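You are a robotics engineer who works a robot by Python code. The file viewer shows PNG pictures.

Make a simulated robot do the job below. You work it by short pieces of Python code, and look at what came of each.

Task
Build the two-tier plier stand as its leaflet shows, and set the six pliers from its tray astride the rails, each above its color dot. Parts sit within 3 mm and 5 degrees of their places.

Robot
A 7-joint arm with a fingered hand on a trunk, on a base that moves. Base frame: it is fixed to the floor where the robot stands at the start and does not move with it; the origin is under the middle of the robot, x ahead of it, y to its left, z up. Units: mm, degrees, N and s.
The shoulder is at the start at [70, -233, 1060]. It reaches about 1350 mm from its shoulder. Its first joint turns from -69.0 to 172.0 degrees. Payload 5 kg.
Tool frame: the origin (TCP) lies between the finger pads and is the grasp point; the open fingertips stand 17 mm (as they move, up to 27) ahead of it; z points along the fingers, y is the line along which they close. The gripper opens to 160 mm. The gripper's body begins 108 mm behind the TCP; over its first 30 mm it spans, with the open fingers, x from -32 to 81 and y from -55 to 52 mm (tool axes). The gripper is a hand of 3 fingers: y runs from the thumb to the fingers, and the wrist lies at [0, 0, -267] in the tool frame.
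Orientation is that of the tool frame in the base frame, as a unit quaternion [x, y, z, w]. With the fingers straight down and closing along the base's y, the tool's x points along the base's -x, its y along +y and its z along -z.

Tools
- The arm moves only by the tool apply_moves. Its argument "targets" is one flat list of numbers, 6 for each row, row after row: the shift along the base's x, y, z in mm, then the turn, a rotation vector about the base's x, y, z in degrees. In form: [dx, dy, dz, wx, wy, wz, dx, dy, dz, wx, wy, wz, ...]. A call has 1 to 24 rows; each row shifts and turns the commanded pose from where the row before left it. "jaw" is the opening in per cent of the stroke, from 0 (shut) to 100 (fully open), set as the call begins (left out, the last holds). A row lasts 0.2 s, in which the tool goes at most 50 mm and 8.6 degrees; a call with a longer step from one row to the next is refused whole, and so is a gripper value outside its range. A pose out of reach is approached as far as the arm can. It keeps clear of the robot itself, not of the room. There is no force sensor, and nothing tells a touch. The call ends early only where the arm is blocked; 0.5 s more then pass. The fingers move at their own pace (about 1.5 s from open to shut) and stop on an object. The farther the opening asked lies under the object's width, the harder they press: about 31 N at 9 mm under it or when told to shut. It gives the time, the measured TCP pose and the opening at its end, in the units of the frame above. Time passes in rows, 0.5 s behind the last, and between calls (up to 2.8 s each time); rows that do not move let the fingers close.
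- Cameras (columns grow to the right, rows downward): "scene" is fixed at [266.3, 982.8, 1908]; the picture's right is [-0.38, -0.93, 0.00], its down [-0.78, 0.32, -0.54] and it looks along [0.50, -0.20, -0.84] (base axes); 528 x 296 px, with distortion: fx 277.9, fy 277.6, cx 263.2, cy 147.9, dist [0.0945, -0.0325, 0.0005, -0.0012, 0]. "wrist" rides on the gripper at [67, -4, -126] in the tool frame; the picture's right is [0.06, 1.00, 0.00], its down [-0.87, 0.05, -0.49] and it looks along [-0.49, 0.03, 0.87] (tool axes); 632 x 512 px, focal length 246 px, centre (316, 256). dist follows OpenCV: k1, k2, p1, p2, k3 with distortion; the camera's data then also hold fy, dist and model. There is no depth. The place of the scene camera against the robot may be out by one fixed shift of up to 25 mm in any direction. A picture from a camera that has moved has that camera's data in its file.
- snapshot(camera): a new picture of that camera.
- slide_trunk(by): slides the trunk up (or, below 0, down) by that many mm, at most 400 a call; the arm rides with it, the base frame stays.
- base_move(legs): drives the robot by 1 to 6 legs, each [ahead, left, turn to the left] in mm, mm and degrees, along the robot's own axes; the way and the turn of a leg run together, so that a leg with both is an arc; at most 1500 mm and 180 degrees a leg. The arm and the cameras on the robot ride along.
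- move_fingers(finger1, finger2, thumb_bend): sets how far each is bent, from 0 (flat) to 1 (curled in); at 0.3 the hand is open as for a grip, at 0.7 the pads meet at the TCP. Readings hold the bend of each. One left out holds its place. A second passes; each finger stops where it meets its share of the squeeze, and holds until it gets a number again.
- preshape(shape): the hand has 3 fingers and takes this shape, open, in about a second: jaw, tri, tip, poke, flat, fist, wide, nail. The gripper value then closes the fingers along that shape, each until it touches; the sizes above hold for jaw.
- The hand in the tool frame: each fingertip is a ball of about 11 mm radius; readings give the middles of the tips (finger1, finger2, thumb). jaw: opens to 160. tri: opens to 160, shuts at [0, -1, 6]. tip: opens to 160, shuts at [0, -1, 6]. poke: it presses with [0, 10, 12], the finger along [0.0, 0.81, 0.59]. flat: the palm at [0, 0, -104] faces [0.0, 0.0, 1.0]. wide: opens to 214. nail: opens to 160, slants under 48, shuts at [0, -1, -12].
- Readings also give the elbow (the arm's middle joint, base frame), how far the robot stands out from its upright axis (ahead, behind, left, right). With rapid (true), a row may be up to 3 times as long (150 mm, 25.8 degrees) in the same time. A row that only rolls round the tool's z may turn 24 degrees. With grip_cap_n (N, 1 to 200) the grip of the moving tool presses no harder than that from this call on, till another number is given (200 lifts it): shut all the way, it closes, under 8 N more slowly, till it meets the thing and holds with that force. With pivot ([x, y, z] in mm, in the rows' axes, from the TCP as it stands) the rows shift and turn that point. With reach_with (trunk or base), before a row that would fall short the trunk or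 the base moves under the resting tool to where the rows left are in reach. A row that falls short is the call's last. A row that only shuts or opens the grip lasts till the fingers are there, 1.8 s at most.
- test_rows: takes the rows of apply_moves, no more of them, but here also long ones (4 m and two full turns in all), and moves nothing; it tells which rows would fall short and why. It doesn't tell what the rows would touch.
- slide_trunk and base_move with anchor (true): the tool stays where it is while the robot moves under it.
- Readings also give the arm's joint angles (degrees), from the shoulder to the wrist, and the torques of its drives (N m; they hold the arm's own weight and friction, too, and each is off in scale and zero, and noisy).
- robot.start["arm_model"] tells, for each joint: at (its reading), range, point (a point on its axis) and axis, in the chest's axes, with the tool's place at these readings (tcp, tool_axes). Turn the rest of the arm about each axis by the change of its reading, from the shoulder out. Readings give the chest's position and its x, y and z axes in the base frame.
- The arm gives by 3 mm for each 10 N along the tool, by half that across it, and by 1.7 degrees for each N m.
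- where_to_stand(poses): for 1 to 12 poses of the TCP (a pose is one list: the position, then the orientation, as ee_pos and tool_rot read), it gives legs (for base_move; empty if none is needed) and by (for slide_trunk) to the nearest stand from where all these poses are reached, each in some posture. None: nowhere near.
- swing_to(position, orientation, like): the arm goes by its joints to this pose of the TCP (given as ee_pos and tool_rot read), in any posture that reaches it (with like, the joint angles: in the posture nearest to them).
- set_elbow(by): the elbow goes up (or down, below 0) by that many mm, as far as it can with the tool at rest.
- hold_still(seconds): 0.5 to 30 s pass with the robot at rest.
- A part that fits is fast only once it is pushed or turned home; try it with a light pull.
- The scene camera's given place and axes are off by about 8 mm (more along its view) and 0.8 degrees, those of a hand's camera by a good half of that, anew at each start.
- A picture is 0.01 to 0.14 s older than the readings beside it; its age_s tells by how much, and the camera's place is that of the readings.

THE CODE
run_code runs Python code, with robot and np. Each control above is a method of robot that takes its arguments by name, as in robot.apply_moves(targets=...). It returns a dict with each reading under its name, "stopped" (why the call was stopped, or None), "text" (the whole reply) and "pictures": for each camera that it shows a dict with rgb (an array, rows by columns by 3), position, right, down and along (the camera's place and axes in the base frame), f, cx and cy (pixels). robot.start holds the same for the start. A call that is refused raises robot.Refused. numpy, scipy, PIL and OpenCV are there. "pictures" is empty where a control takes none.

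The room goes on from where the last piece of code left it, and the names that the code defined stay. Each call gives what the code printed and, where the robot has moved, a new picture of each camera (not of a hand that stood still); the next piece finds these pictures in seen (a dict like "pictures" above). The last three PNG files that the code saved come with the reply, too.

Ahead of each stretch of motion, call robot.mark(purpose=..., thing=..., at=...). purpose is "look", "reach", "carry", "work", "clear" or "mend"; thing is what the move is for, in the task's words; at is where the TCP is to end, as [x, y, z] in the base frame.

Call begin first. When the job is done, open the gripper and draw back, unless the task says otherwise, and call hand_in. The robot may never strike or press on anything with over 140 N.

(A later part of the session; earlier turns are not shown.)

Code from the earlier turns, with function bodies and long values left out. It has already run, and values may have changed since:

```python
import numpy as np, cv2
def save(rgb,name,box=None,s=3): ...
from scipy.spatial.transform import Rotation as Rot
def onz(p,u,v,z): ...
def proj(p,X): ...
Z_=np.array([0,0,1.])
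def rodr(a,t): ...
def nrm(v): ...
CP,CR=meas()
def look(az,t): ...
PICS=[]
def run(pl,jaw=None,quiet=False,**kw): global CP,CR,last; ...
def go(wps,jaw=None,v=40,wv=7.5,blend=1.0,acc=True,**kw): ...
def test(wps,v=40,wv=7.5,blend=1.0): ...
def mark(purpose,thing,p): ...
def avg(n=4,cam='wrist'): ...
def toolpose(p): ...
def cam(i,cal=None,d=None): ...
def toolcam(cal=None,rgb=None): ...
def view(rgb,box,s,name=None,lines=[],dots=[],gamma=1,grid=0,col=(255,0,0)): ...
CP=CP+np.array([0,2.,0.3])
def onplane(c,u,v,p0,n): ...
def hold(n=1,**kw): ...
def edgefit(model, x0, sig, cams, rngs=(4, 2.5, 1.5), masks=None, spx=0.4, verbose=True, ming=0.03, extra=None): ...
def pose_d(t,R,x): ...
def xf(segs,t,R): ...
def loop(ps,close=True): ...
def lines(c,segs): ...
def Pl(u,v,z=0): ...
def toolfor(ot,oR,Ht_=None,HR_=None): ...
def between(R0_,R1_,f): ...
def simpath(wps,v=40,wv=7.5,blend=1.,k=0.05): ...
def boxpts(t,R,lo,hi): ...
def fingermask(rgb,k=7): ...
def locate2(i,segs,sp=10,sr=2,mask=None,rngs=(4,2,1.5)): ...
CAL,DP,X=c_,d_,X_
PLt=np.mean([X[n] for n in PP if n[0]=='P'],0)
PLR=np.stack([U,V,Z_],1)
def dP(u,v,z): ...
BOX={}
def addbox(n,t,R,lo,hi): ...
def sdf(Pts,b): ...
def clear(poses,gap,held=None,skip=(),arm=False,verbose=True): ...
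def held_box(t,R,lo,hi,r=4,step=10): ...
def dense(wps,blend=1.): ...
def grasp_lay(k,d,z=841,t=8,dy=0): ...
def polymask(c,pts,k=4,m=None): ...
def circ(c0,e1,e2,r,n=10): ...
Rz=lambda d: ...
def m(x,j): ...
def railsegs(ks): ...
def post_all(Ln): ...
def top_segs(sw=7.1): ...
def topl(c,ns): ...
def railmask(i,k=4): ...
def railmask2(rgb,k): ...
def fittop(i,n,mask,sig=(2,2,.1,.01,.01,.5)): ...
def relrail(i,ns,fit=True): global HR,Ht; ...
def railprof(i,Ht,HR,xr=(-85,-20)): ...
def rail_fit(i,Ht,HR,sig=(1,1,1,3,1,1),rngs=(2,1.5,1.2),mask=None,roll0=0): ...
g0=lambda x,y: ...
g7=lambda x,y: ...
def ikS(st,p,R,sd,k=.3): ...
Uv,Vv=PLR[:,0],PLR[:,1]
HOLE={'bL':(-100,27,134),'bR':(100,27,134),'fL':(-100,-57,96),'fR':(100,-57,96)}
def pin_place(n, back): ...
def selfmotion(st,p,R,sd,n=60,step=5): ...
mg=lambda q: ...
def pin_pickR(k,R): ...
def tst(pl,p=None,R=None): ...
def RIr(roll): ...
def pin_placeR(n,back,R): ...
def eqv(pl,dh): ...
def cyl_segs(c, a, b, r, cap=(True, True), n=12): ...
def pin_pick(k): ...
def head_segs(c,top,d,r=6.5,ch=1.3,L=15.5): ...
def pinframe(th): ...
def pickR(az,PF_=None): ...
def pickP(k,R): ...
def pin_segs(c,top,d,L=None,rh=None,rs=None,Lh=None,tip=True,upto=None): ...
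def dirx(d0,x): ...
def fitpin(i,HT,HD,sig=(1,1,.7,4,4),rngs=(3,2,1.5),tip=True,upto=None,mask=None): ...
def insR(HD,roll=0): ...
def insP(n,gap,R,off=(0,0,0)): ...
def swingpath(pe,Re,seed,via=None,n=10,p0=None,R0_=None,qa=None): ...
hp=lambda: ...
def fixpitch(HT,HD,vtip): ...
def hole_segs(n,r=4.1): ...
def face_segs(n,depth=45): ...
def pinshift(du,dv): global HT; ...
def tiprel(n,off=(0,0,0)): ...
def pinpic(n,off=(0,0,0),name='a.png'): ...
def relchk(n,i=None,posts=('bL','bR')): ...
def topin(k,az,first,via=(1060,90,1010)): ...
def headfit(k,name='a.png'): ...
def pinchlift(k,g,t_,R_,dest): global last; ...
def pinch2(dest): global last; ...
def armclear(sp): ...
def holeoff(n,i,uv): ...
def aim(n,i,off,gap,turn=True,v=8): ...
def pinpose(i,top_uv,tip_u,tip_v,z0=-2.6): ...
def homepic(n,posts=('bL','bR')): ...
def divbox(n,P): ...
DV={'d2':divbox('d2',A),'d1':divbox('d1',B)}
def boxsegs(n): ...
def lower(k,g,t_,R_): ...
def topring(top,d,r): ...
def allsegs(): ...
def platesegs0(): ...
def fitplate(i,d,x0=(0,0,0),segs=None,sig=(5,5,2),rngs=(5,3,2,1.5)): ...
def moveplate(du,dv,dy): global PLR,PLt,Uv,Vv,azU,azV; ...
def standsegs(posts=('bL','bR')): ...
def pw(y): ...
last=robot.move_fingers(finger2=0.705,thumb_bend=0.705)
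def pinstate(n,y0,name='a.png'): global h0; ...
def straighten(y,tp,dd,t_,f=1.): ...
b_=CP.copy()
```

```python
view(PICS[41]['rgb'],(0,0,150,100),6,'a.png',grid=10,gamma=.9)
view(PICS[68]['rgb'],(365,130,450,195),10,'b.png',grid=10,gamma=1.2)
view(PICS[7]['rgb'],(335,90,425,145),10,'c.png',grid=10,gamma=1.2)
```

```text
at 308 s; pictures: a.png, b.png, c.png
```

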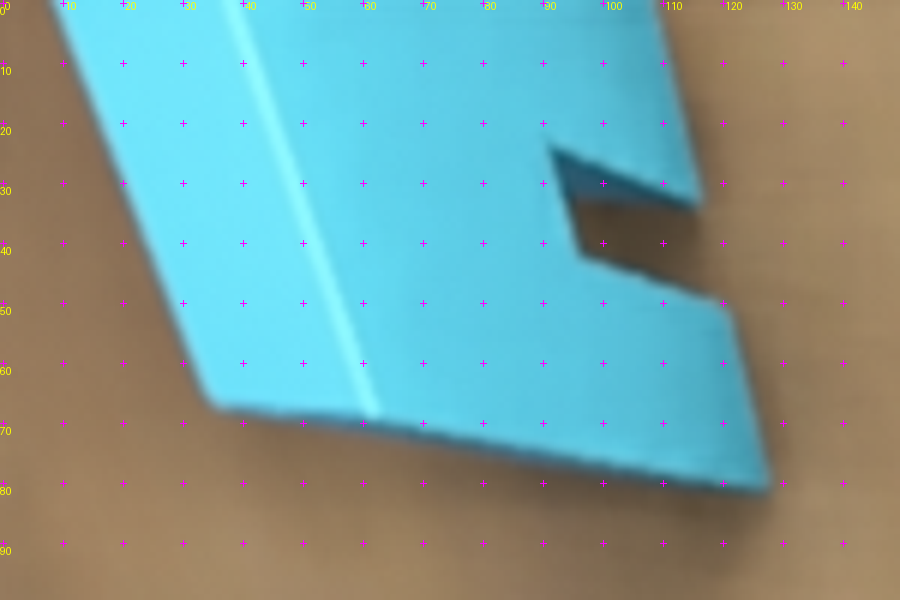

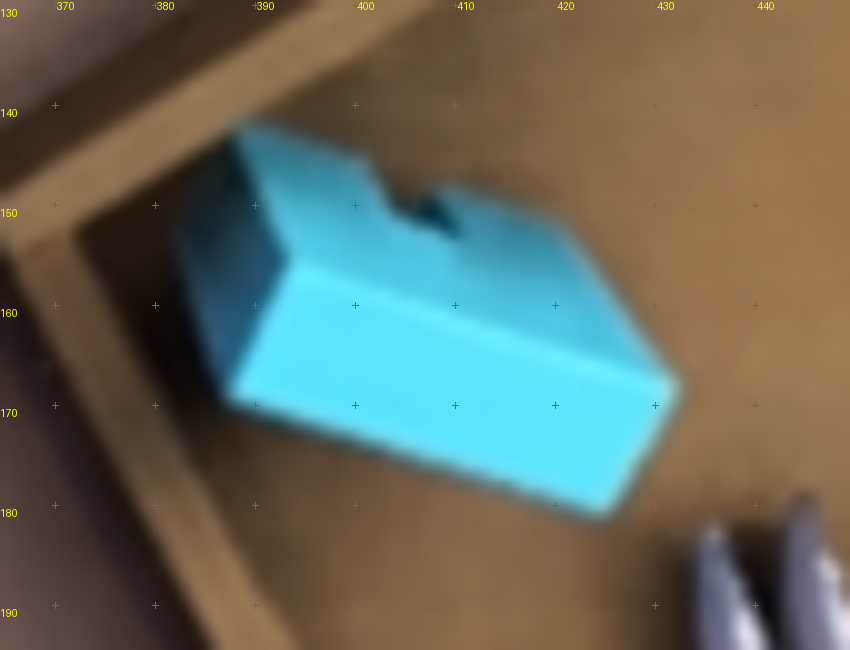

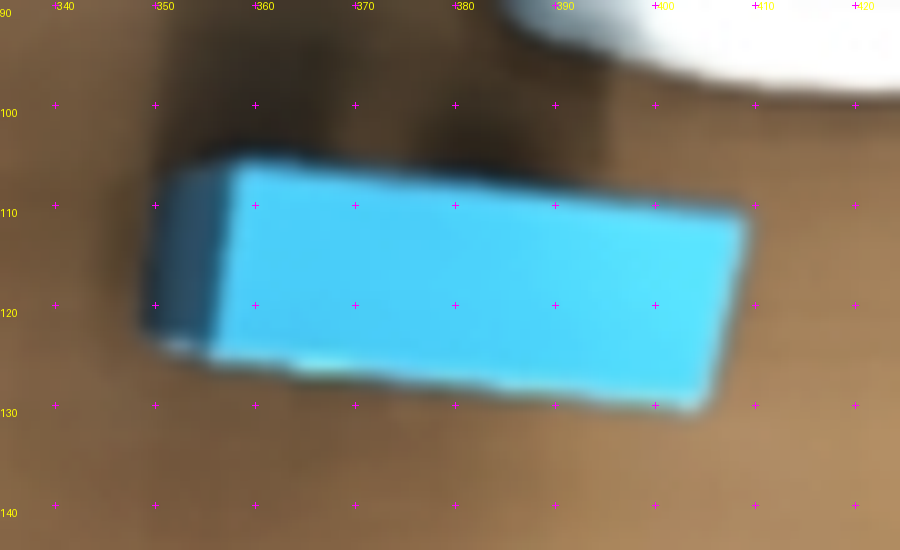

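```python
c7_=cam(7);c68=cam(68);c41=cam(41)
C=np.array([onz(c7_,*uv,868) for uv in[(409.4,110.8),(405.2,130.9),(355.5,125.4),(357.8,105.3)]]);print(C);DV['d3']=divbox('d3',C)
D4=np.array([onz(c68,*uv,868) for uv in[(393.7,155.3),(386.9,169.6),(425,181.3),(432.8,167.7)]]);print(D4);DV['d4']=divbox('d4',D4)
a_=onz(c41,128,81.3,826);b_=onz(c41,116.7,34,826);e_=nrm(b_-a_);n_=np.cross(e_,Z_)
for uv in[(128,81.3),(121.4,51),(116.7,34),(96,42),(90.8,23.3),(62,69.3)]:
    q=onplane(c41,*uv,a_,n_)-a_;print(round(q@e_,2),round(q[2],2))
print(a_,b_)
# leaflet step 6 and the final picture
view(PICS[115]['rgb'],(40,70,300,225),4.5,'a.png',gamma=1.2)
```

```text
[[1210.22  223.78  868.  ]
 [1210.12  236.26  868.  ]
 [1246.35  234.95  868.  ]
 [1246.5   222.71  868.  ]]
d3 [1228.3   229.43  868.  ] -1.8801625561077882 36.27423432500563 12.361433995883523
[[1033.43  164.18  868.  ]
 [1041.53  154.37  868.  ]
 [1069.03  177.65  868.  ]
 [1060.8   187.19  868.  ]]
d4 [1051.2   170.85  868.  ] 40.14978472371766 35.89044306555715 12.657726278908395
0.0 0.0
14.09 -0.57
21.26 0.0
14.26 17.76
21.23 17.81
-0.16 43.39
[1246.15  234.29  826.  ] [1224.9   234.97  826.  ]
at 308 s; pictures: a.png
```

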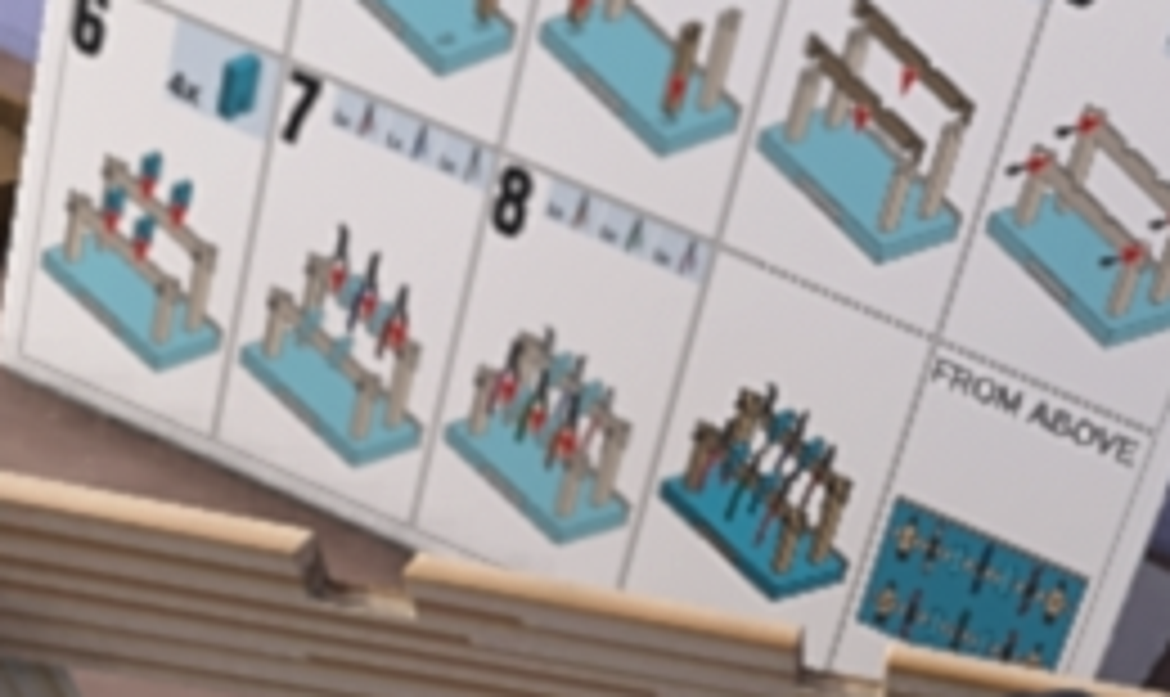

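```python
DD=dict(W=36.,Tk=12.,H=43.,sw=7.1,sd=18.)
def div_segs(c,t,R,W=None,Tk=None,H=None,bottom=True):
    # origin: middle of the top face; x width, y thickness, z up; visible edges only
    W=(W or DD['W'])/2;Tk=(Tk or DD['Tk'])/2;H=H or DD['H'];o=(c['position']-t)@R;s_=[];sw=DD['sw']/2;sd=DD['sd']
    s_+=loop([(-W,-Tk,0),(W,-Tk,0),(W,Tk,0),(-W,Tk,0)])
    vx=lambda a:o[0]*a>W;vy=lambda b:o[1]*b>Tk
    vis=getattr(div_segs,'vis',None) or ([a for a in(1,-1) if vx(a)],[b for b in(1,-1) if vy(b)])
    for a in(1,-1):
        for b in(1,-1):
            if a in vis[0] or b in vis[1]: s_.append(((a*W,b*Tk,0),(a*W,b*Tk,-H)))
    if bottom:
        for a in vis[0]: s_.append(((a*W,-Tk,-H),(a*W,Tk,-H)))
        for b in vis[1]: s_+=loop([(-W,b*Tk,-H),(-sw,b*Tk,-H),(-sw,b*Tk,sd-H),(sw,b*Tk,sd-H),(sw,b*Tk,-H),(W,b*Tk,-H)],False)
    return xf(s_,t,R)
def setvis(c,t,R):
    o=(c['position']-t)@R;div_segs.vis=([a for a in(1,-1) if o[0]*a>DD['W']/2+6],[b for b in(1,-1) if o[1]*b>DD['Tk']/2+8])
def divaz(n): return np.degrees(np.arctan2(DV[n][1][1,0],DV[n][1][0,0]))
def divpick(n,flip=0):
    R_=look(divaz(n)+flip,0);p=DV[n][0].copy();p[2]=869;return p+R_[:,1]*.5,R_
pk,Rk=divpick('d4')
first=[(CP-Vv*20+Z_*25-Uv*40,CR)]
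wps=first+swingpath(pk+Z_*80,Rk,[70,40,-105,115,-60,-25,10],via=(1030,-150,1075),p0=first[-1][0])+[(pk+Z_*32,Rk)]
clear(dense(wps),26);test(wps,48,8.3);armclear(simpath(wps,48,8.3))
```

```text
qb [  89.   32. -118.  116.  -65.  -13.   15.] 0.0
clear 106 {'bR': (35.3, 0, [-15.0, 24.0, 6.0]), 'pbR': (24.8, 0, [-15.0, 24.0, 6.0]), 'd4': (21.7, 105, [-15.0, 24.0, 6.0])}
27 every row is in reach
fingertips at the last pose, as now bent (base frame): [[742.0, 728.0, 896.0], [749.0, 757.0, 895.0], [791.0, 730.0, 897.0]]
arm min l [-264. -446. -487. -475.] min z [1335. 1138. 1097. 1083.] margin 14.0 end [  79.   34. -110.  112.  -69.  -18.   11.    0.]
at 308 s; pictures: scene, wrist
```

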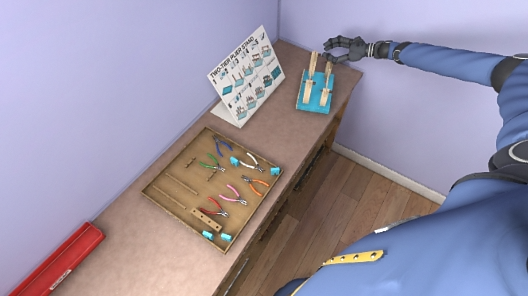

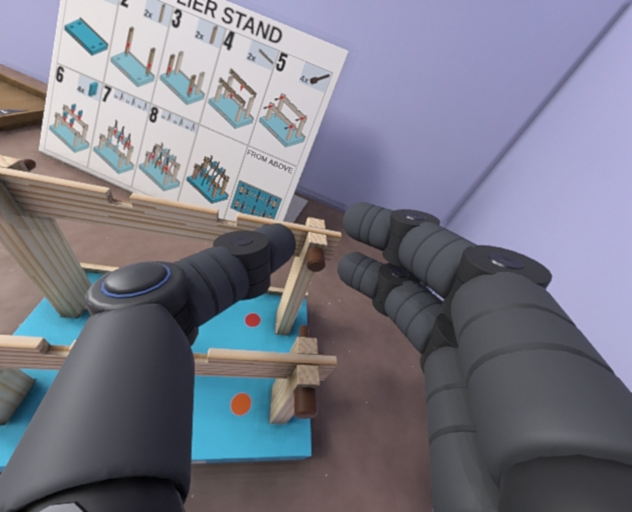

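```python
mark('reach','a divider',pk)
wps[-1]=(pk+Z_*24,Rk)
go(wps,v=48,wv=8.3,jaw=17)
def divfit(n,flip=0,name='a.png',free=False):
    p_=avg();i_=len(PICS)-1;c_=cam(i_);t0,R0_=DV[n];t0=np.array([*t0[:2],869.]);setvis(c_,t0,R0_);m_=fingermask(c_['rgb'],5)
    mod=lambda x:(t0+x[:3],R0_@rodr(Z_,np.radians(x[3])))
    x=edgefit(lambda x,j:div_segs(c_,*mod(x),*(np.array([36,12,43])+x[4:])),np.zeros(7),[4,4,1.5 if free else .3,3]+([.5,.5,1] if free else [.01]*3),[c_],(7,4,2.5,1.5),masks=[m_])
    t,R=mod(x);DV[n]=(t,R);tt,RR=toolpose(p_);print('div',t,divaz(n),'in tool',(t-tt)@RR)
    u,v=proj(c_,t)[0].round().astype(int)
    view(c_['rgb'],(u-60,v-80,u+60,v+50),7,name,lines=lines(c_,div_segs(c_,t,R,*(np.array([36,12,43])+x[4:]))),dots=[edgefit.E[0][:,1:]]);return t,R,tt,RR
dt,dR,t_,R_=divfit('d4',free=True)
```

```text
t 313.6 pos [1046.89  140.23  968.3 ] err [1.99 1.86 1.42] rot err [0.33 0.34 0.12] gap 26.4 q [80.3, 42.1, -102.8, 115.5, -71.7, -11.5, 16.9] stopped None
t 314.7 pos [1052.67  170.63  897.8 ] err [ 1.79 -0.6   4.8 ] rot err [ 0.1   0.23 -0.02] gap 26.9 q [79.4, 34.1, -110.9, 111.7, -68.0, -18.0, 10.8] stopped None
pic 116
fit [ 2.09  3.    0.07  0.65 -0.13 -0.33  0.57] sd [0.35 0.37 1.14 0.25 0.33 0.13 0.73] n 54 med 0.18
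div [1053.29  173.84  869.07] 40.79909809647844 in tool [-2.05  1.82 28.47]
at 315 s; pictures: scene, wrist, a.png
```

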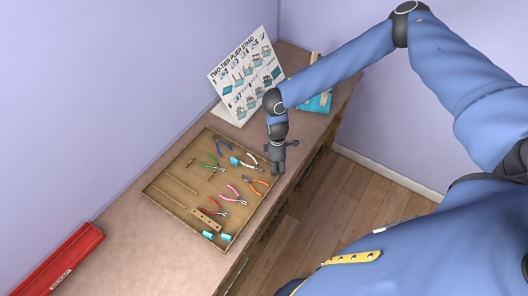

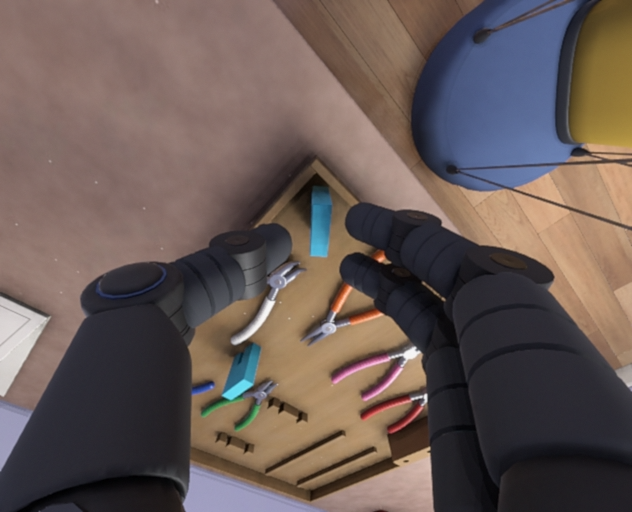

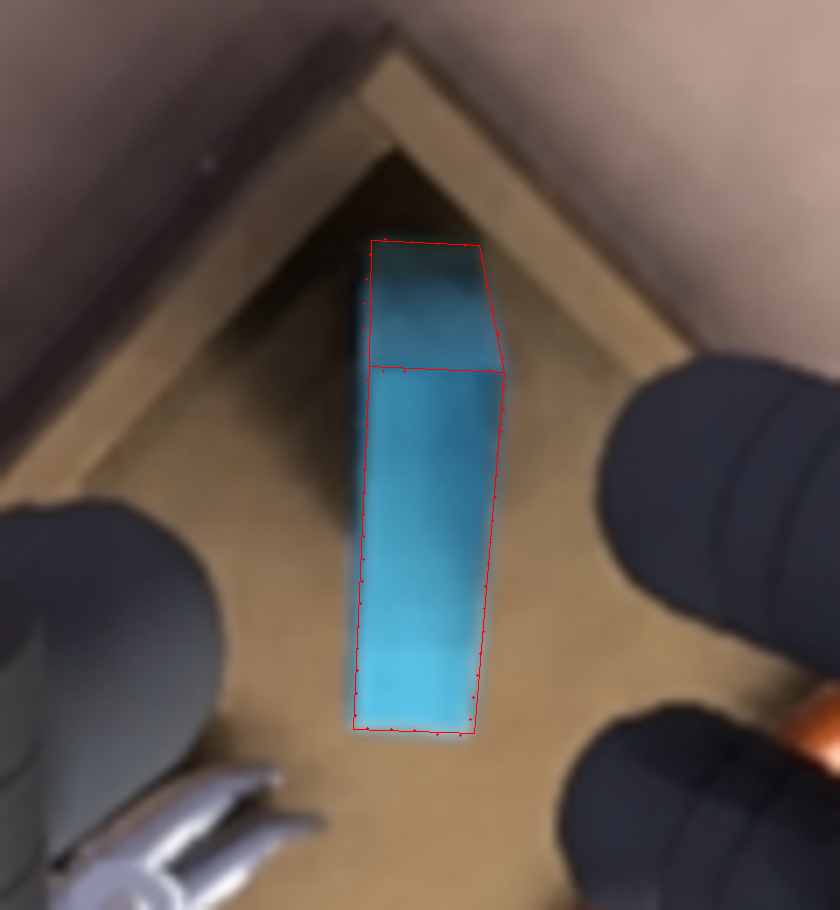

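```python
def divlower(n,flip,t_,R_,f=.5,yoff=.5):
    Rk=look(divaz(n)+flip,0);pk=DV[n][0]*[1,1,0]+Z_*869+Rk[:,1]*yoff
    e=t_-CP;Rc=Rk@R_.T@CR;tgt=pk-e*f
    go([(np.array([*tgt[:2],(tgt[2]+CP[2])/2+2]),Rc),(tgt,Rc)],v=13,blend=.5)
    return divfit(n,flip,'b.png')
dt,dR,t_,R_=divlower('d4',0,t_,R_)
print(last['fingertips'])
```

```text
t 315.8 pos [1053.46  173.36  868.5 ] err [ 1.56 -0.94  1.76] rot err [-0.09  0.2   0.13] gap 26.9 q [77.3, 33.4, -111.6, 109.6, -66.3, -19.8, 8.4] stopped None
pic 117
fit [-0.21 -0.56 -0.7   0.38 -0.   -0.01  0.  ] sd [0.09 0.1  0.24 0.21 0.01 0.01 0.01] n 68 med 0.36
div [1053.07  173.29  868.3 ] 41.17445756573234 in tool [0.3  0.47 0.37]
[[15.3, 23.4, 5.7], [-15.5, 24.1, 7.3], [-0.2, -26.0, 4.5]]
at 316 s; pictures: scene, wrist, b.png
```

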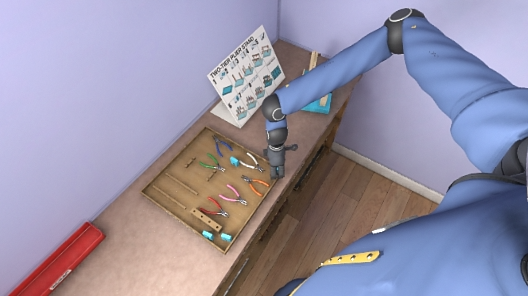

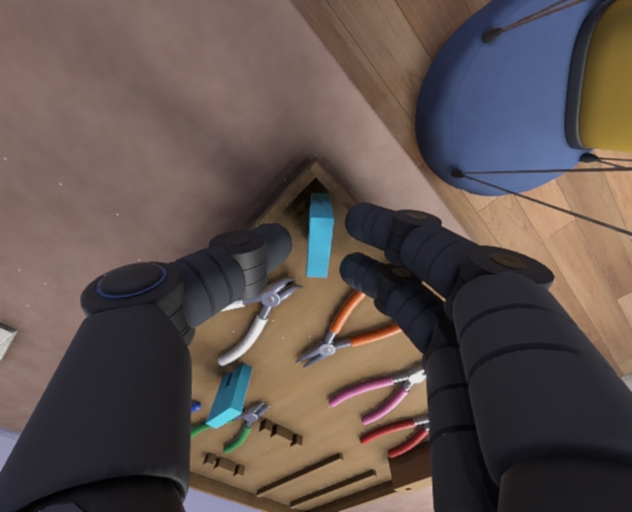

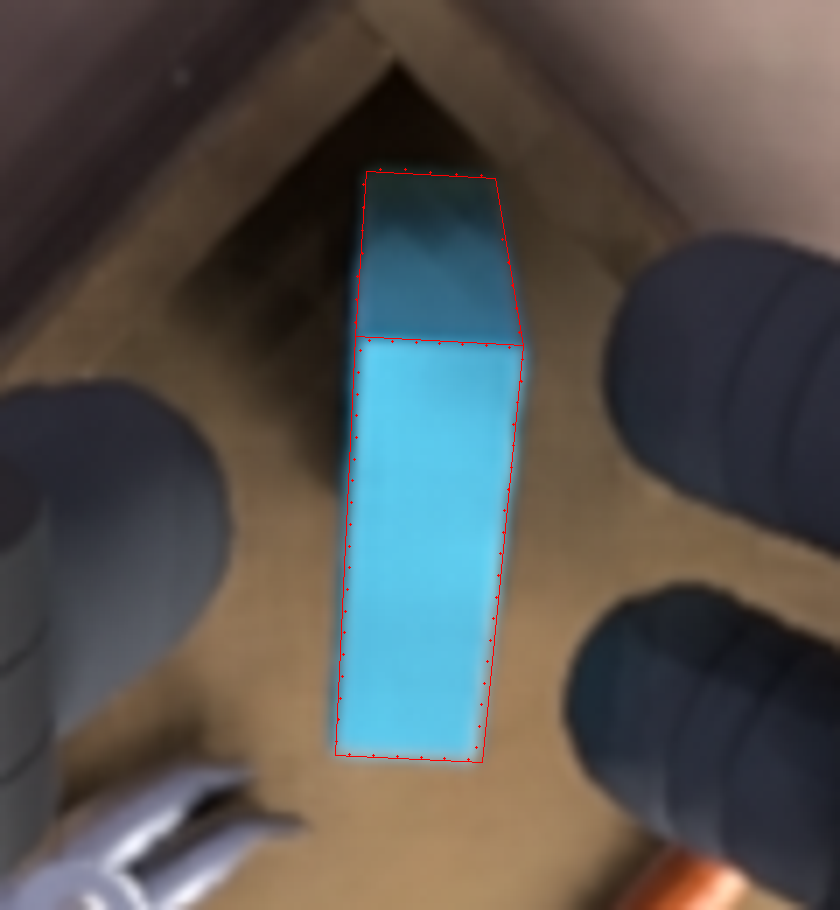

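```python
SLOT={'BL':(-33.3,42,144),'BR':(33.3,42,144),'FL':(-33.3,-42,106),'FR':(33.3,-42,106)}
def divgrab(dest):
    hold(1,jaw=0,grip_cap_n=18);print(last['fingertips']);p_=avg()
    mark('carry','a divider',dest)
    go([(CP+Z_*40,CR)],v=20);print(last['fingertips']);p_=avg()
divgrab(Pl(*SLOT['BR'])+Z_*17)
def divinhand(i,t0,R0_,sig=(2,2,1,3,3,3),name='a.png',dims=None,rngs=(4,2.5,1.5)):
    tc=toolcam(rgb=PICS[i]['rgb']);setvis(tc,t0,R0_);m_=fingermask(tc['rgb'],5)
    x=edgefit(lambda x,j:div_segs(tc,*pose_d(t0,R0_,x)),np.zeros(6),sig,[tc],rngs,masks=[m_])
    t,R=pose_d(t0,R0_,x);print('in hand',t,'rot',Rot.from_matrix(R@np.diag([1,-1,-1])).as_rotvec(degrees=True),'bottom',t-R[:,2]*DD['H'])
    view(tc['rgb'],(270,175,375,295),7,name,lines=lines(tc,div_segs(tc,t,R)),dots=[edgefit.E[0][:,1:]]);return t,R
DD.update(Tk=11.5,H=43.6,W=35.8)
RD0=np.diag([1.,-1,-1]);i_=len(PICS)-1
divinhand(i_-2,np.array([.3,.5,.4]),RD0,name='c.png');divinhand(i_-1,np.array([.3,.5,.4]),RD0,name='b.png');Ht,HR=divinhand(i_,np.array([.3,0,.4]),RD0)
```

```text
t 317.3 pos [1053.52  173.44  868.8 ] err [ 1.62 -0.86  2.06] rot err [-0.09  0.08 -0.03] gap 8.2 q [77.3, 33.4, -111.5, 109.7, -66.3, -19.8, 8.4] stopped None
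[[15.4, 14.4, 5.8], [-15.2, 12.5, 6.1], [0.3, -15.7, 3.7]]
pic 118
t 318.5 pos [1053.11  174.09  908.4 ] err [ 1.21 -0.22  1.66] rot err [-0.09  0.08 -0.03] gap 8.1 q [79.8, 34.1, -110.7, 112.6, -68.6, -18.3, 10.9] stopped None
[[15.4, 14.4, 5.8], [-15.2, 12.5, 6.1], [0.3, -15.7, 3.7]]
pic 119
fit [-0.01  0.02  0.07  0.65 -0.3  -0.41] sd [0.15 0.04 0.31 0.26 0.18 0.19] n 69 med 0.1
in hand [0.29 0.48 0.33] rot [0.65 0.3  0.41] bottom [ 0.52 -0.02 43.93]
fit [-0.27  0.85  0.9   2.72 -0.92 -1.06] sd [0.16 0.05 0.32 0.26 0.19 0.2 ] n 60 med 0.15
in hand [ 0.03 -0.35 -0.5 ] rot [2.72 0.92 1.06] bottom [ 0.74 -2.42 43.05]
fit [-0.27  0.31  0.85  2.95 -0.93 -1.41] sd [0.17 0.05 0.33 0.27 0.19 0.21] n 58 med 0.14
in hand [ 0.03 -0.31 -0.45] rot [2.95 0.93 1.41] bottom [ 0.76 -2.54 43.09]
at 319 s; pictures: scene, wrist, c.png, b.png, a.png
```

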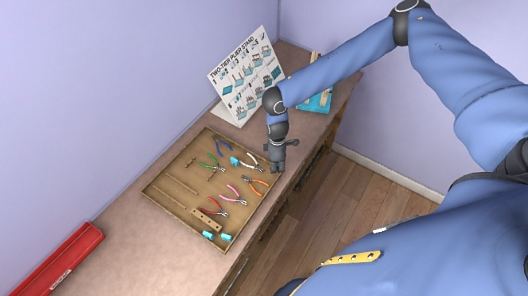

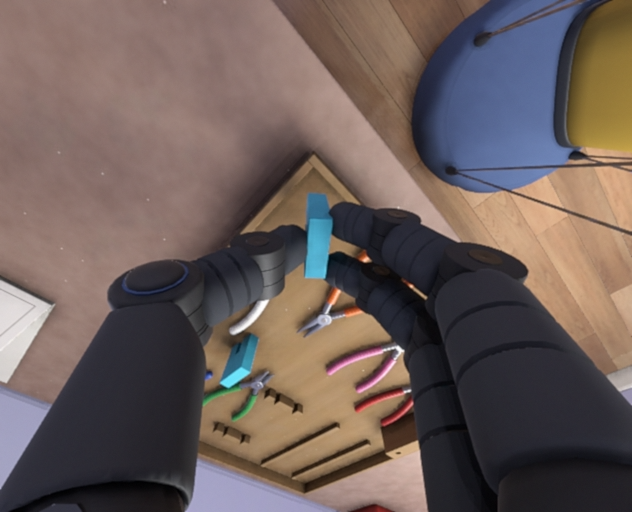

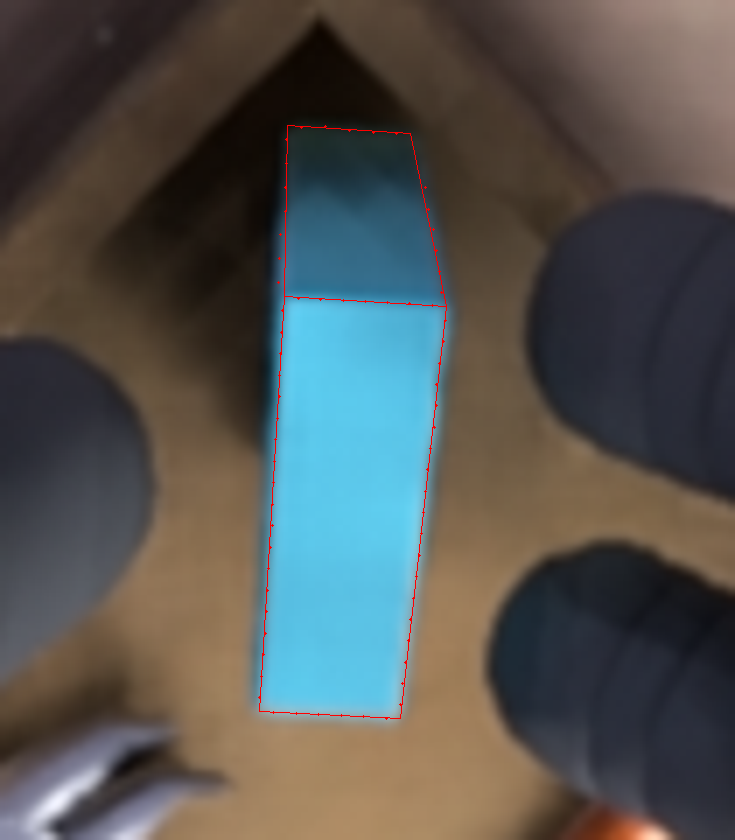

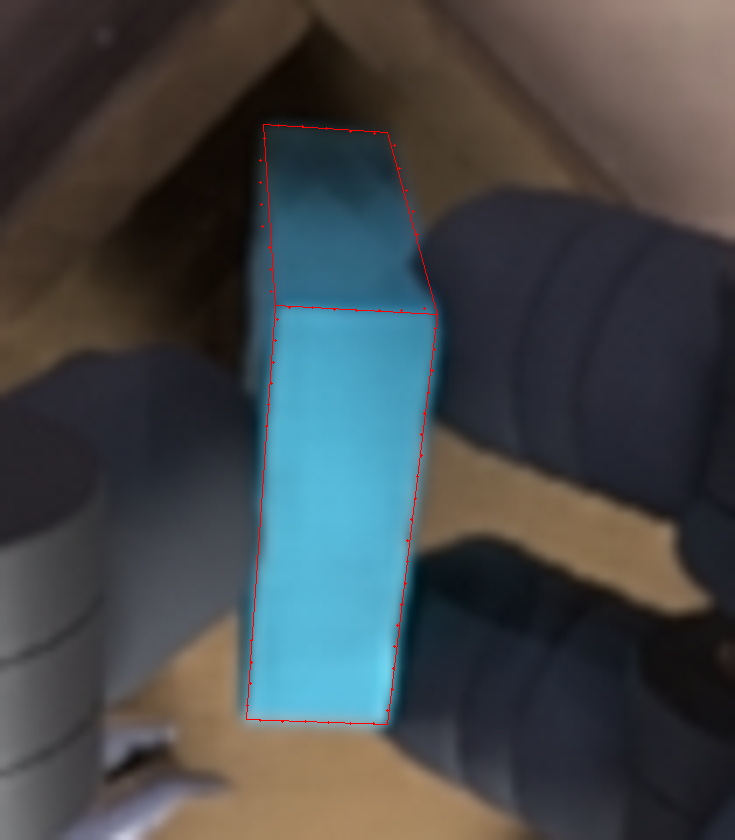

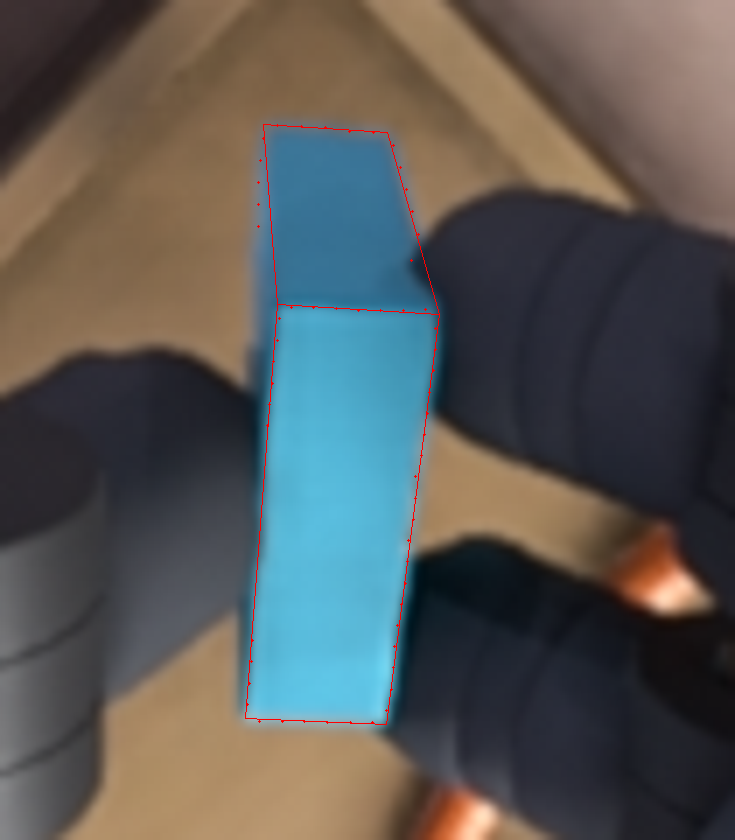

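```python
def div_segs(c,t,R,W=None,Tk=None,H=None):
    W=(W or DD['W'])/2;Tk=(Tk or DD['Tk'])/2;H=H or DD['H'];s_=[];sw=DD['sw']/2;sd=DD['sd'];T2=Tk+.15
    s_+=loop([(-W,-Tk,0),(W,-Tk,0),(W,Tk,0),(-W,Tk,0)])
    va,vb,vg=div_segs.vis
    for a in(1,-1):
        for b in(1,-1):
            if (a in va or b in vb) and b not in vg: s_.append(((a*W,b*T2,0),(a*W,b*T2,-H)))
    for a in va: s_.append(((a*W,-Tk,-H),(a*W,Tk,-H)))
    for b in vb: s_+=loop([(-W,b*T2,-H),(-sw,b*T2,-H),(-sw,b*T2,sd-H),(sw,b*T2,sd-H),(sw,b*T2,-H),(W,b*T2,-H)],False)
    for b in vg: s_+=[((-W,b*T2,-H),(-sw,b*T2,-H)),((sw,b*T2,-H),(W,b*T2,-H))]
    return xf(s_,t,R)
def setvis(c,t,R):
    o=(c['position']-t)@R;h=DD['Tk']/2
    div_segs.vis=([a for a in(1,-1) if o[0]*a>DD['W']/2+6],[b for b in(1,-1) if o[1]*b>h+20],[b for b in(1,-1) if h<o[1]*b<=h+20])
Ht,HR=divinhand(i_,Ht,HR)
def divR(): return np.stack([-Vv,Uv,PLR[:,2]],1)
def divpose(n,gap,off=(0,0,0)):  # gap: bottom above the rail's top; seated: -26
    return toolfor(Pl(*(np.array(SLOT[n])+off))+Z_*(gap+DD['H']),divR())
hd=lambda:held_box(Ht,HR,(-18,-6,-43.6),(18,6,0),4,8)
def divcarry(n,gap=8,dry=False):
    pe,Re=divpose(n,gap);top=max(pe[2]+25,Pl(0,0,144+17+44+18)[2])
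    p1=CP+Z_*40;p3=np.array([*pe[:2],top if n[0]=='B' else pe[2]+45]);p2=np.array([1090,-130,top])
    wps=[(p1,CR),(p2,between(CR,Re,.8)),(p3,Re),(pe,Re)]
    if np.linalg.norm(p1[:2]-p2[:2])>450: wps.insert(1,(p1*.6+p2*.4+Z_*15,between(CR,Re,.35)))
    clear(dense(wps,1.2),10,hd());armclear(simpath(wps,48,8.3,1.2))
    if not dry: go(wps,v=48,wv=8.3,blend=1.2)
divcarry('BR')
p_=avg();save(p_['rgb'],'b.png',s=2)
```

```text
fit [-0.01 -0.   -0.01 -0.12  0.02 -0.08] sd [0.17 0.06 0.32 0.14 0.19 0.2 ] n 60 med 0.11
in hand [ 0.02 -0.31 -0.43] rot [2.83 0.91 1.49] bottom [ 0.74 -2.45 43.11]
clear 64 {'tray': (32.3, 0, 'held'), 'bL': (35.8, 47, 'held'), 'rB': (8.0, 63, 'held'), 'pbL': (38.8, 47, 'held'), 'd4': (5.3, 0, 'held')}
arm min l [-237. -356. -385. -383.] min z [1438. 1282. 1192. 1137.] margin 12.0 end [  92.   38. -118.   47.  -71.   22.  -35.    0.]
t 322.5 pos [1177.85 -372.4  1046.8 ] err [ 1.46 -0.7   2.13] rot err [ 0.06  0.06 -0.11] gap 7.8 q [92.0, 38.5, -116.2, 47.6, -72.8, 20.3, -35.7] stopped None
pic 120
at 323 s; pictures: scene, wrist, a.png, b.png
```

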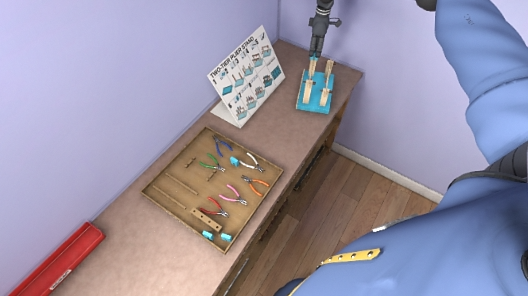

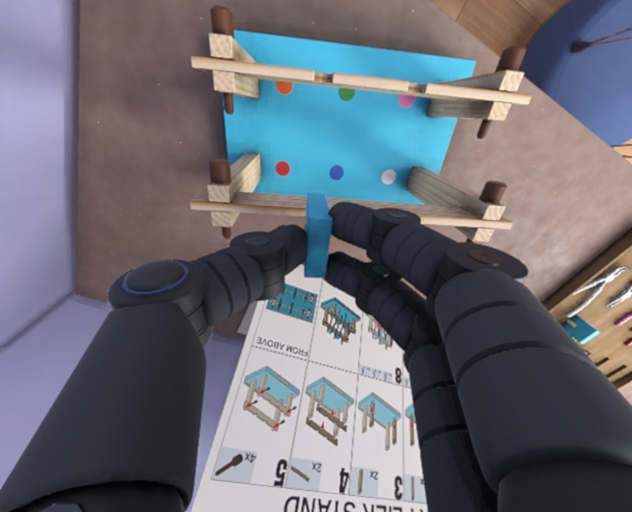

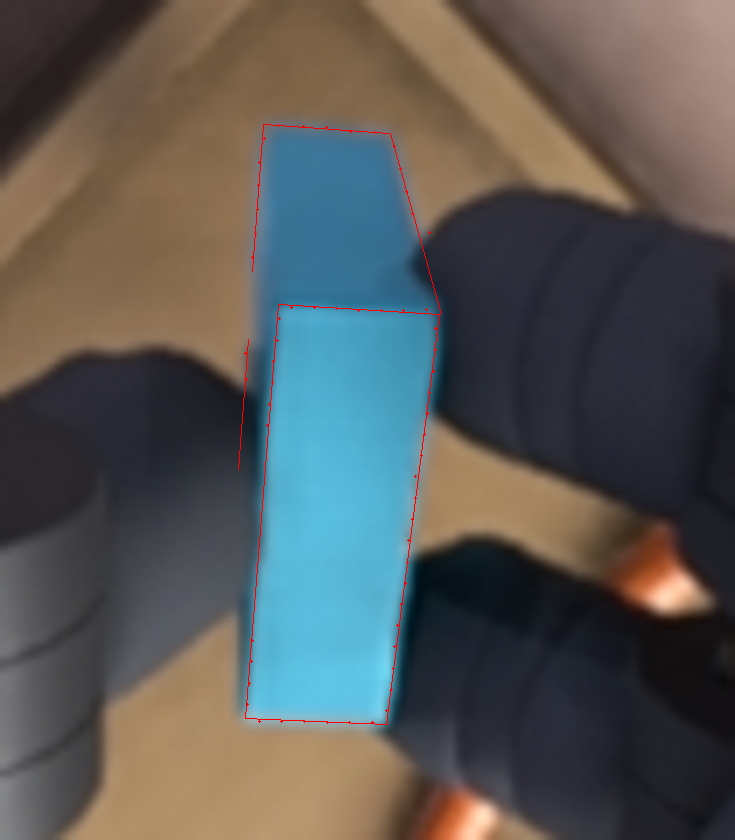

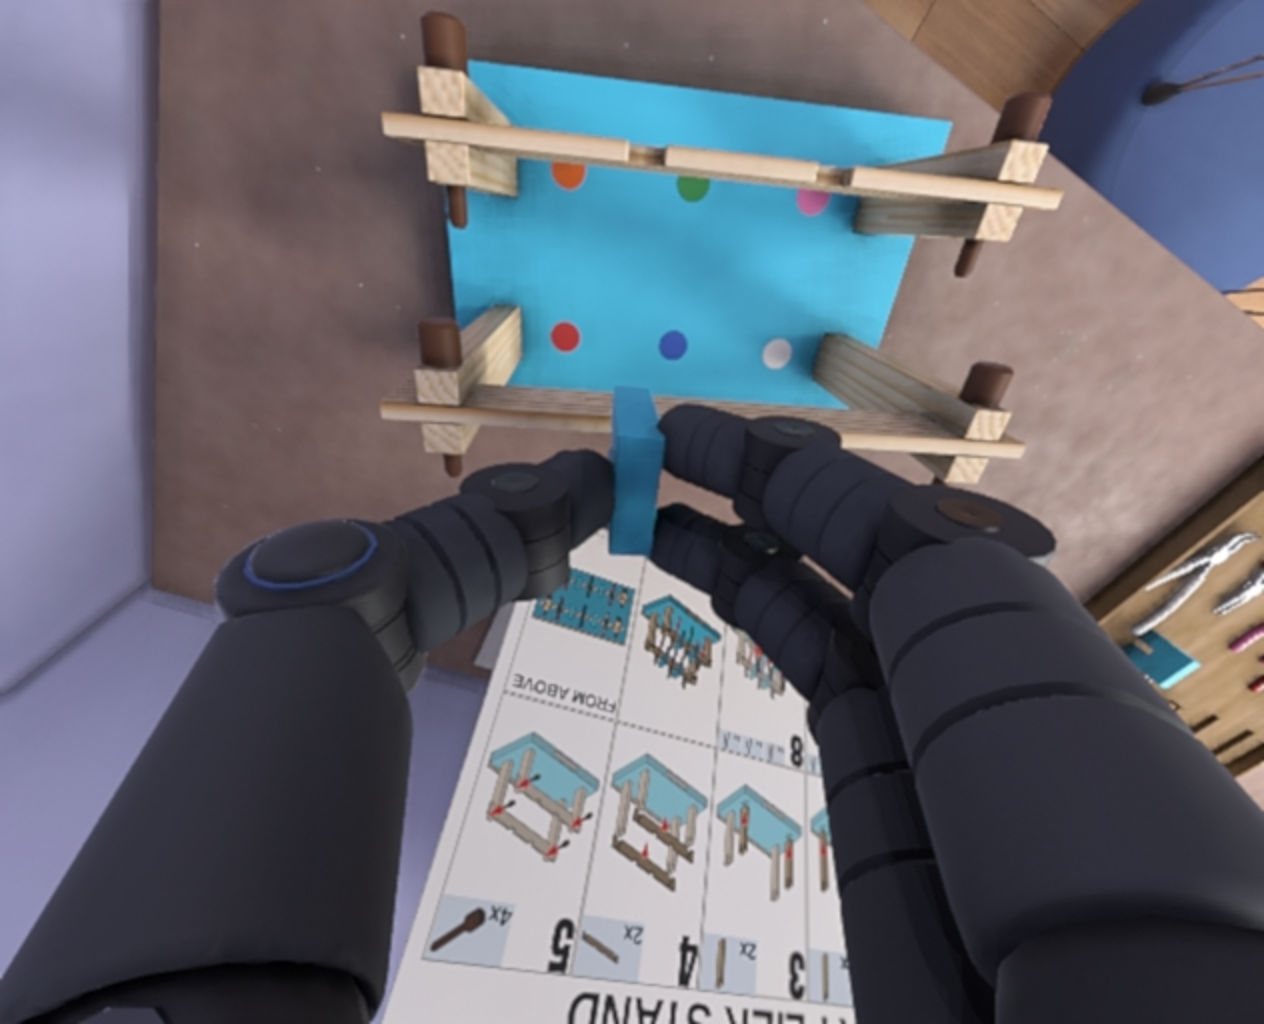

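```python
def platesegsA():
    s_=[((a,-80,0),(a+22,-80,0)) for a in range(-128,110,22)]
    for u in(-66.1,0,66.1):
        for v in(-42,42): s_+=circ((u,v,0),(1,0,0),(0,1,0),8.8,10)
    return s_
def hullmask(c,names,k=3,m=None):
    m=np.ones(c['rgb'].shape[:2],bool) if m is None else m
    for n in names:
        t,R,h=BOX[n];m=polymask(c,boxpts(t,R,-h,h),k,m)
    return m
def railsegsV(c,v,z):
    o=(c['position']-Pl(0,v,z))@PLR;sg=1 if o[1]<0 else -1;s_=[]   # sg: far side
    spans=[(-120,-108),(-92,-41),(-26,26),(41,92),(108,120)]
    for a,b in spans:
        s_.append(((a,sg*2.9,-.3),(b,sg*2.9,-.3)))
        if abs(o[1])>8: s_.append(((a,-sg*3,-30),(b,-sg*3,-30)))
        else: s_.append(((a,-sg*2.9,-.3),(b,-sg*2.9,-.3)))
    for a in(-120,120,-39.8,-26.8,26.8,39.8): s_.append(((a,-3,-.3),(a,3,-.3)))
    return s_
def divrel(n,name='a.png',fit=True,i=None):
    global Ht,HR
    if i is None: avg();i=len(PICS)-1
    rgb=PICS[i]['rgb'];DP.pop(i,None)
    if fit: Ht,HR=divinhand(i,Ht,HR,(.5,.5,.3,1,1,1),None,(2,1.5))
    tc=toolcam(rgb=rgb);m0=polymask(tc,boxpts(Ht,HR,(-18,-6,-44),(18,6,0)),5,fingermask(rgb))
    c_=cam(i);D_=[k for k in BOX if k.startswith('D')];m0=hullmask(c_,D_,5,m0)
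    m1=hullmask(c_,['rF','rB','fL','fR','bL','bR','pfL','pfR'],5,m0)
    tops=[]
    for u in(-100,100):
        for v,z in((42,144),(-42,106)): tops+=xf(top_segs(7.4),Pl(u,v,z),PLR)
    t_,R_=locate2(i,xf(platesegsA(),PLt,PLR),1.2,.2,m1,(3,2,1.5));c_=cam(i)
    u0,v0,z0=SLOT[n];rs=railsegsV(c_,v0,z0);m2=hullmask(c_,['fL','fR','bL','bR'],2,m0)
    mod=lambda x:(Pl(x[0],v0+x[1],z0+x[3]),PLR@rodr(Z_,np.radians(x[2])))
    x=edgefit(lambda x,j:xf(rs,*mod(x)),np.zeros(4),[2,2,1,.3],[c_],(3,2,1.5),masks=[m2],ming=.02);E=edgefit.E[0]
    rt_,rR=mod(x);dt=t_+R_@Ht;dR=R_@HR;nt=rt_+rR[:,0]*u0
    b=(dt-dR[:,2]*DD['H']-nt)@rR;br=(dt-dR[:,2]*(DD['H']-18)-nt)@rR;rv=Rot.from_matrix(rR.T@dR@(PLR.T@divR()).T).as_rotvec(degrees=True)
    print('bottom rel notch top',b,'bridge',br,'tilt',rv,'tq',last['joint torques'])
    if name: view(rgb,(180,40,540,300),3.4,name,lines=lines(c_,xf(rs,rt_,rR)+tops)+lines(tc,div_segs(tc,Ht,HR)),dots=[E[:,1:]])
    return b,br,rv,t_,R_,nt,rR
rel=divrel('BR',i=120)
```

```text
fit [ 0.05  0.16 -0.04  0.44  0.29 -0.27] sd [0.14 0.06 0.23 0.16 0.21 0.26] n 53 med 0.19
in hand [ 0.07 -0.47 -0.4 ] rot [3.28 0.61 1.75] bottom [ 0.58 -2.95 43.13]
fit [ 0.09 -0.25  0.57 -0.08  0.05  0.1 ] sd [0.57 0.55 0.34 0.15 0.16 0.04] n 115 med 0.06
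fit [ 0.11  0.37  0.08 -0.08] sd [0.16 0.08 0.04 0.18] n 81 med 0.13
bottom rel notch top [ 1.67  0.27 10.61] bridge [ 1.55  0.23 28.61] tilt [ 0.15 -0.39 -0.35] tq [53.18, -1.55, 11.41, -5.73, 0.46, -0.51, 0.21]
at 323 s; pictures: a.png
```

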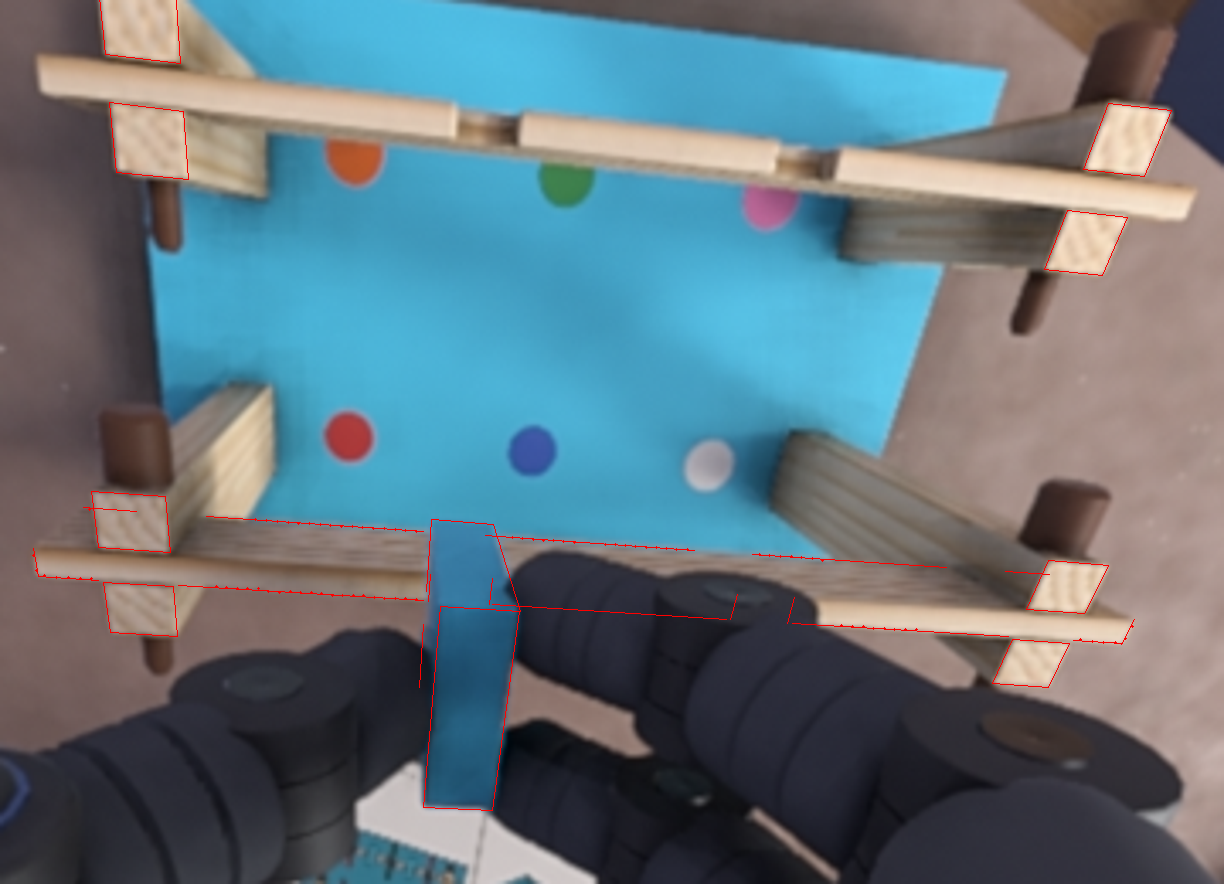

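```python
def divmove(rel,zt,steps=None,fr=1.,bias=(0,0)):
    b,br,rv,t_,R_,nt,rR=rel;Rd=Rot.from_rotvec(-rR@rv*fr,degrees=True).as_matrix()
    bw=nt+rR@b;tgt=nt+rR@np.array([bias[0],bias[1],zt]);d=tgt+Rd@(t_-bw)-t_;print('move',d@PLR)
    if steps is None: go([(CP+d,Rd@CR)],v=6)
    else:
        dz=d[2];run([(CP+d*[1,1,0]*min(1,(k+1)/2)+Z_*dz*f,between(CR,Rd@CR,min(1,(k+1)/2))) for k,f in enumerate(steps)])
divmove(rel,2.5)
rel=divrel('BR')
```

```text
move [-1.38 -0.17 -8.11]
t 323.8 pos [1174.75 -370.74 1037.8 ] err [-1.01 -0.28  1.24] rot err [ 0.23 -0.04  0.05] gap 7.8 q [91.4, 38.3, -116.3, 47.0, -72.7, 20.7, -36.5] stopped None
pic 121
fit [-0.03 -0.02 -0.01  0.2  -0.04 -0.24] sd [0.13 0.06 0.23 0.15 0.19 0.25] n 59 med 0.25
in hand [ 0.04 -0.45 -0.39] rot [3.48 0.66 1.99] bottom [ 0.58 -3.09 43.13]
fit [-0.87  0.47  0.17  0.    0.12  0.09] sd [0.55 0.53 0.32 0.15 0.16 0.04] n 117 med 0.05
fit [0.33 0.17 0.04 0.  ] sd [0.15 0.1  0.05 0.19] n 50 med 0.25
bottom rel notch top [-1.7  -1.77  1.57] bridge [-1.7  -1.8  19.57] tilt [ 0.08 -0.01 -0.05] tq [53.04, -2.27, 10.95, -5.75, 0.57, -0.27, 0.13]
at 324 s; pictures: scene, wrist, a.png
```

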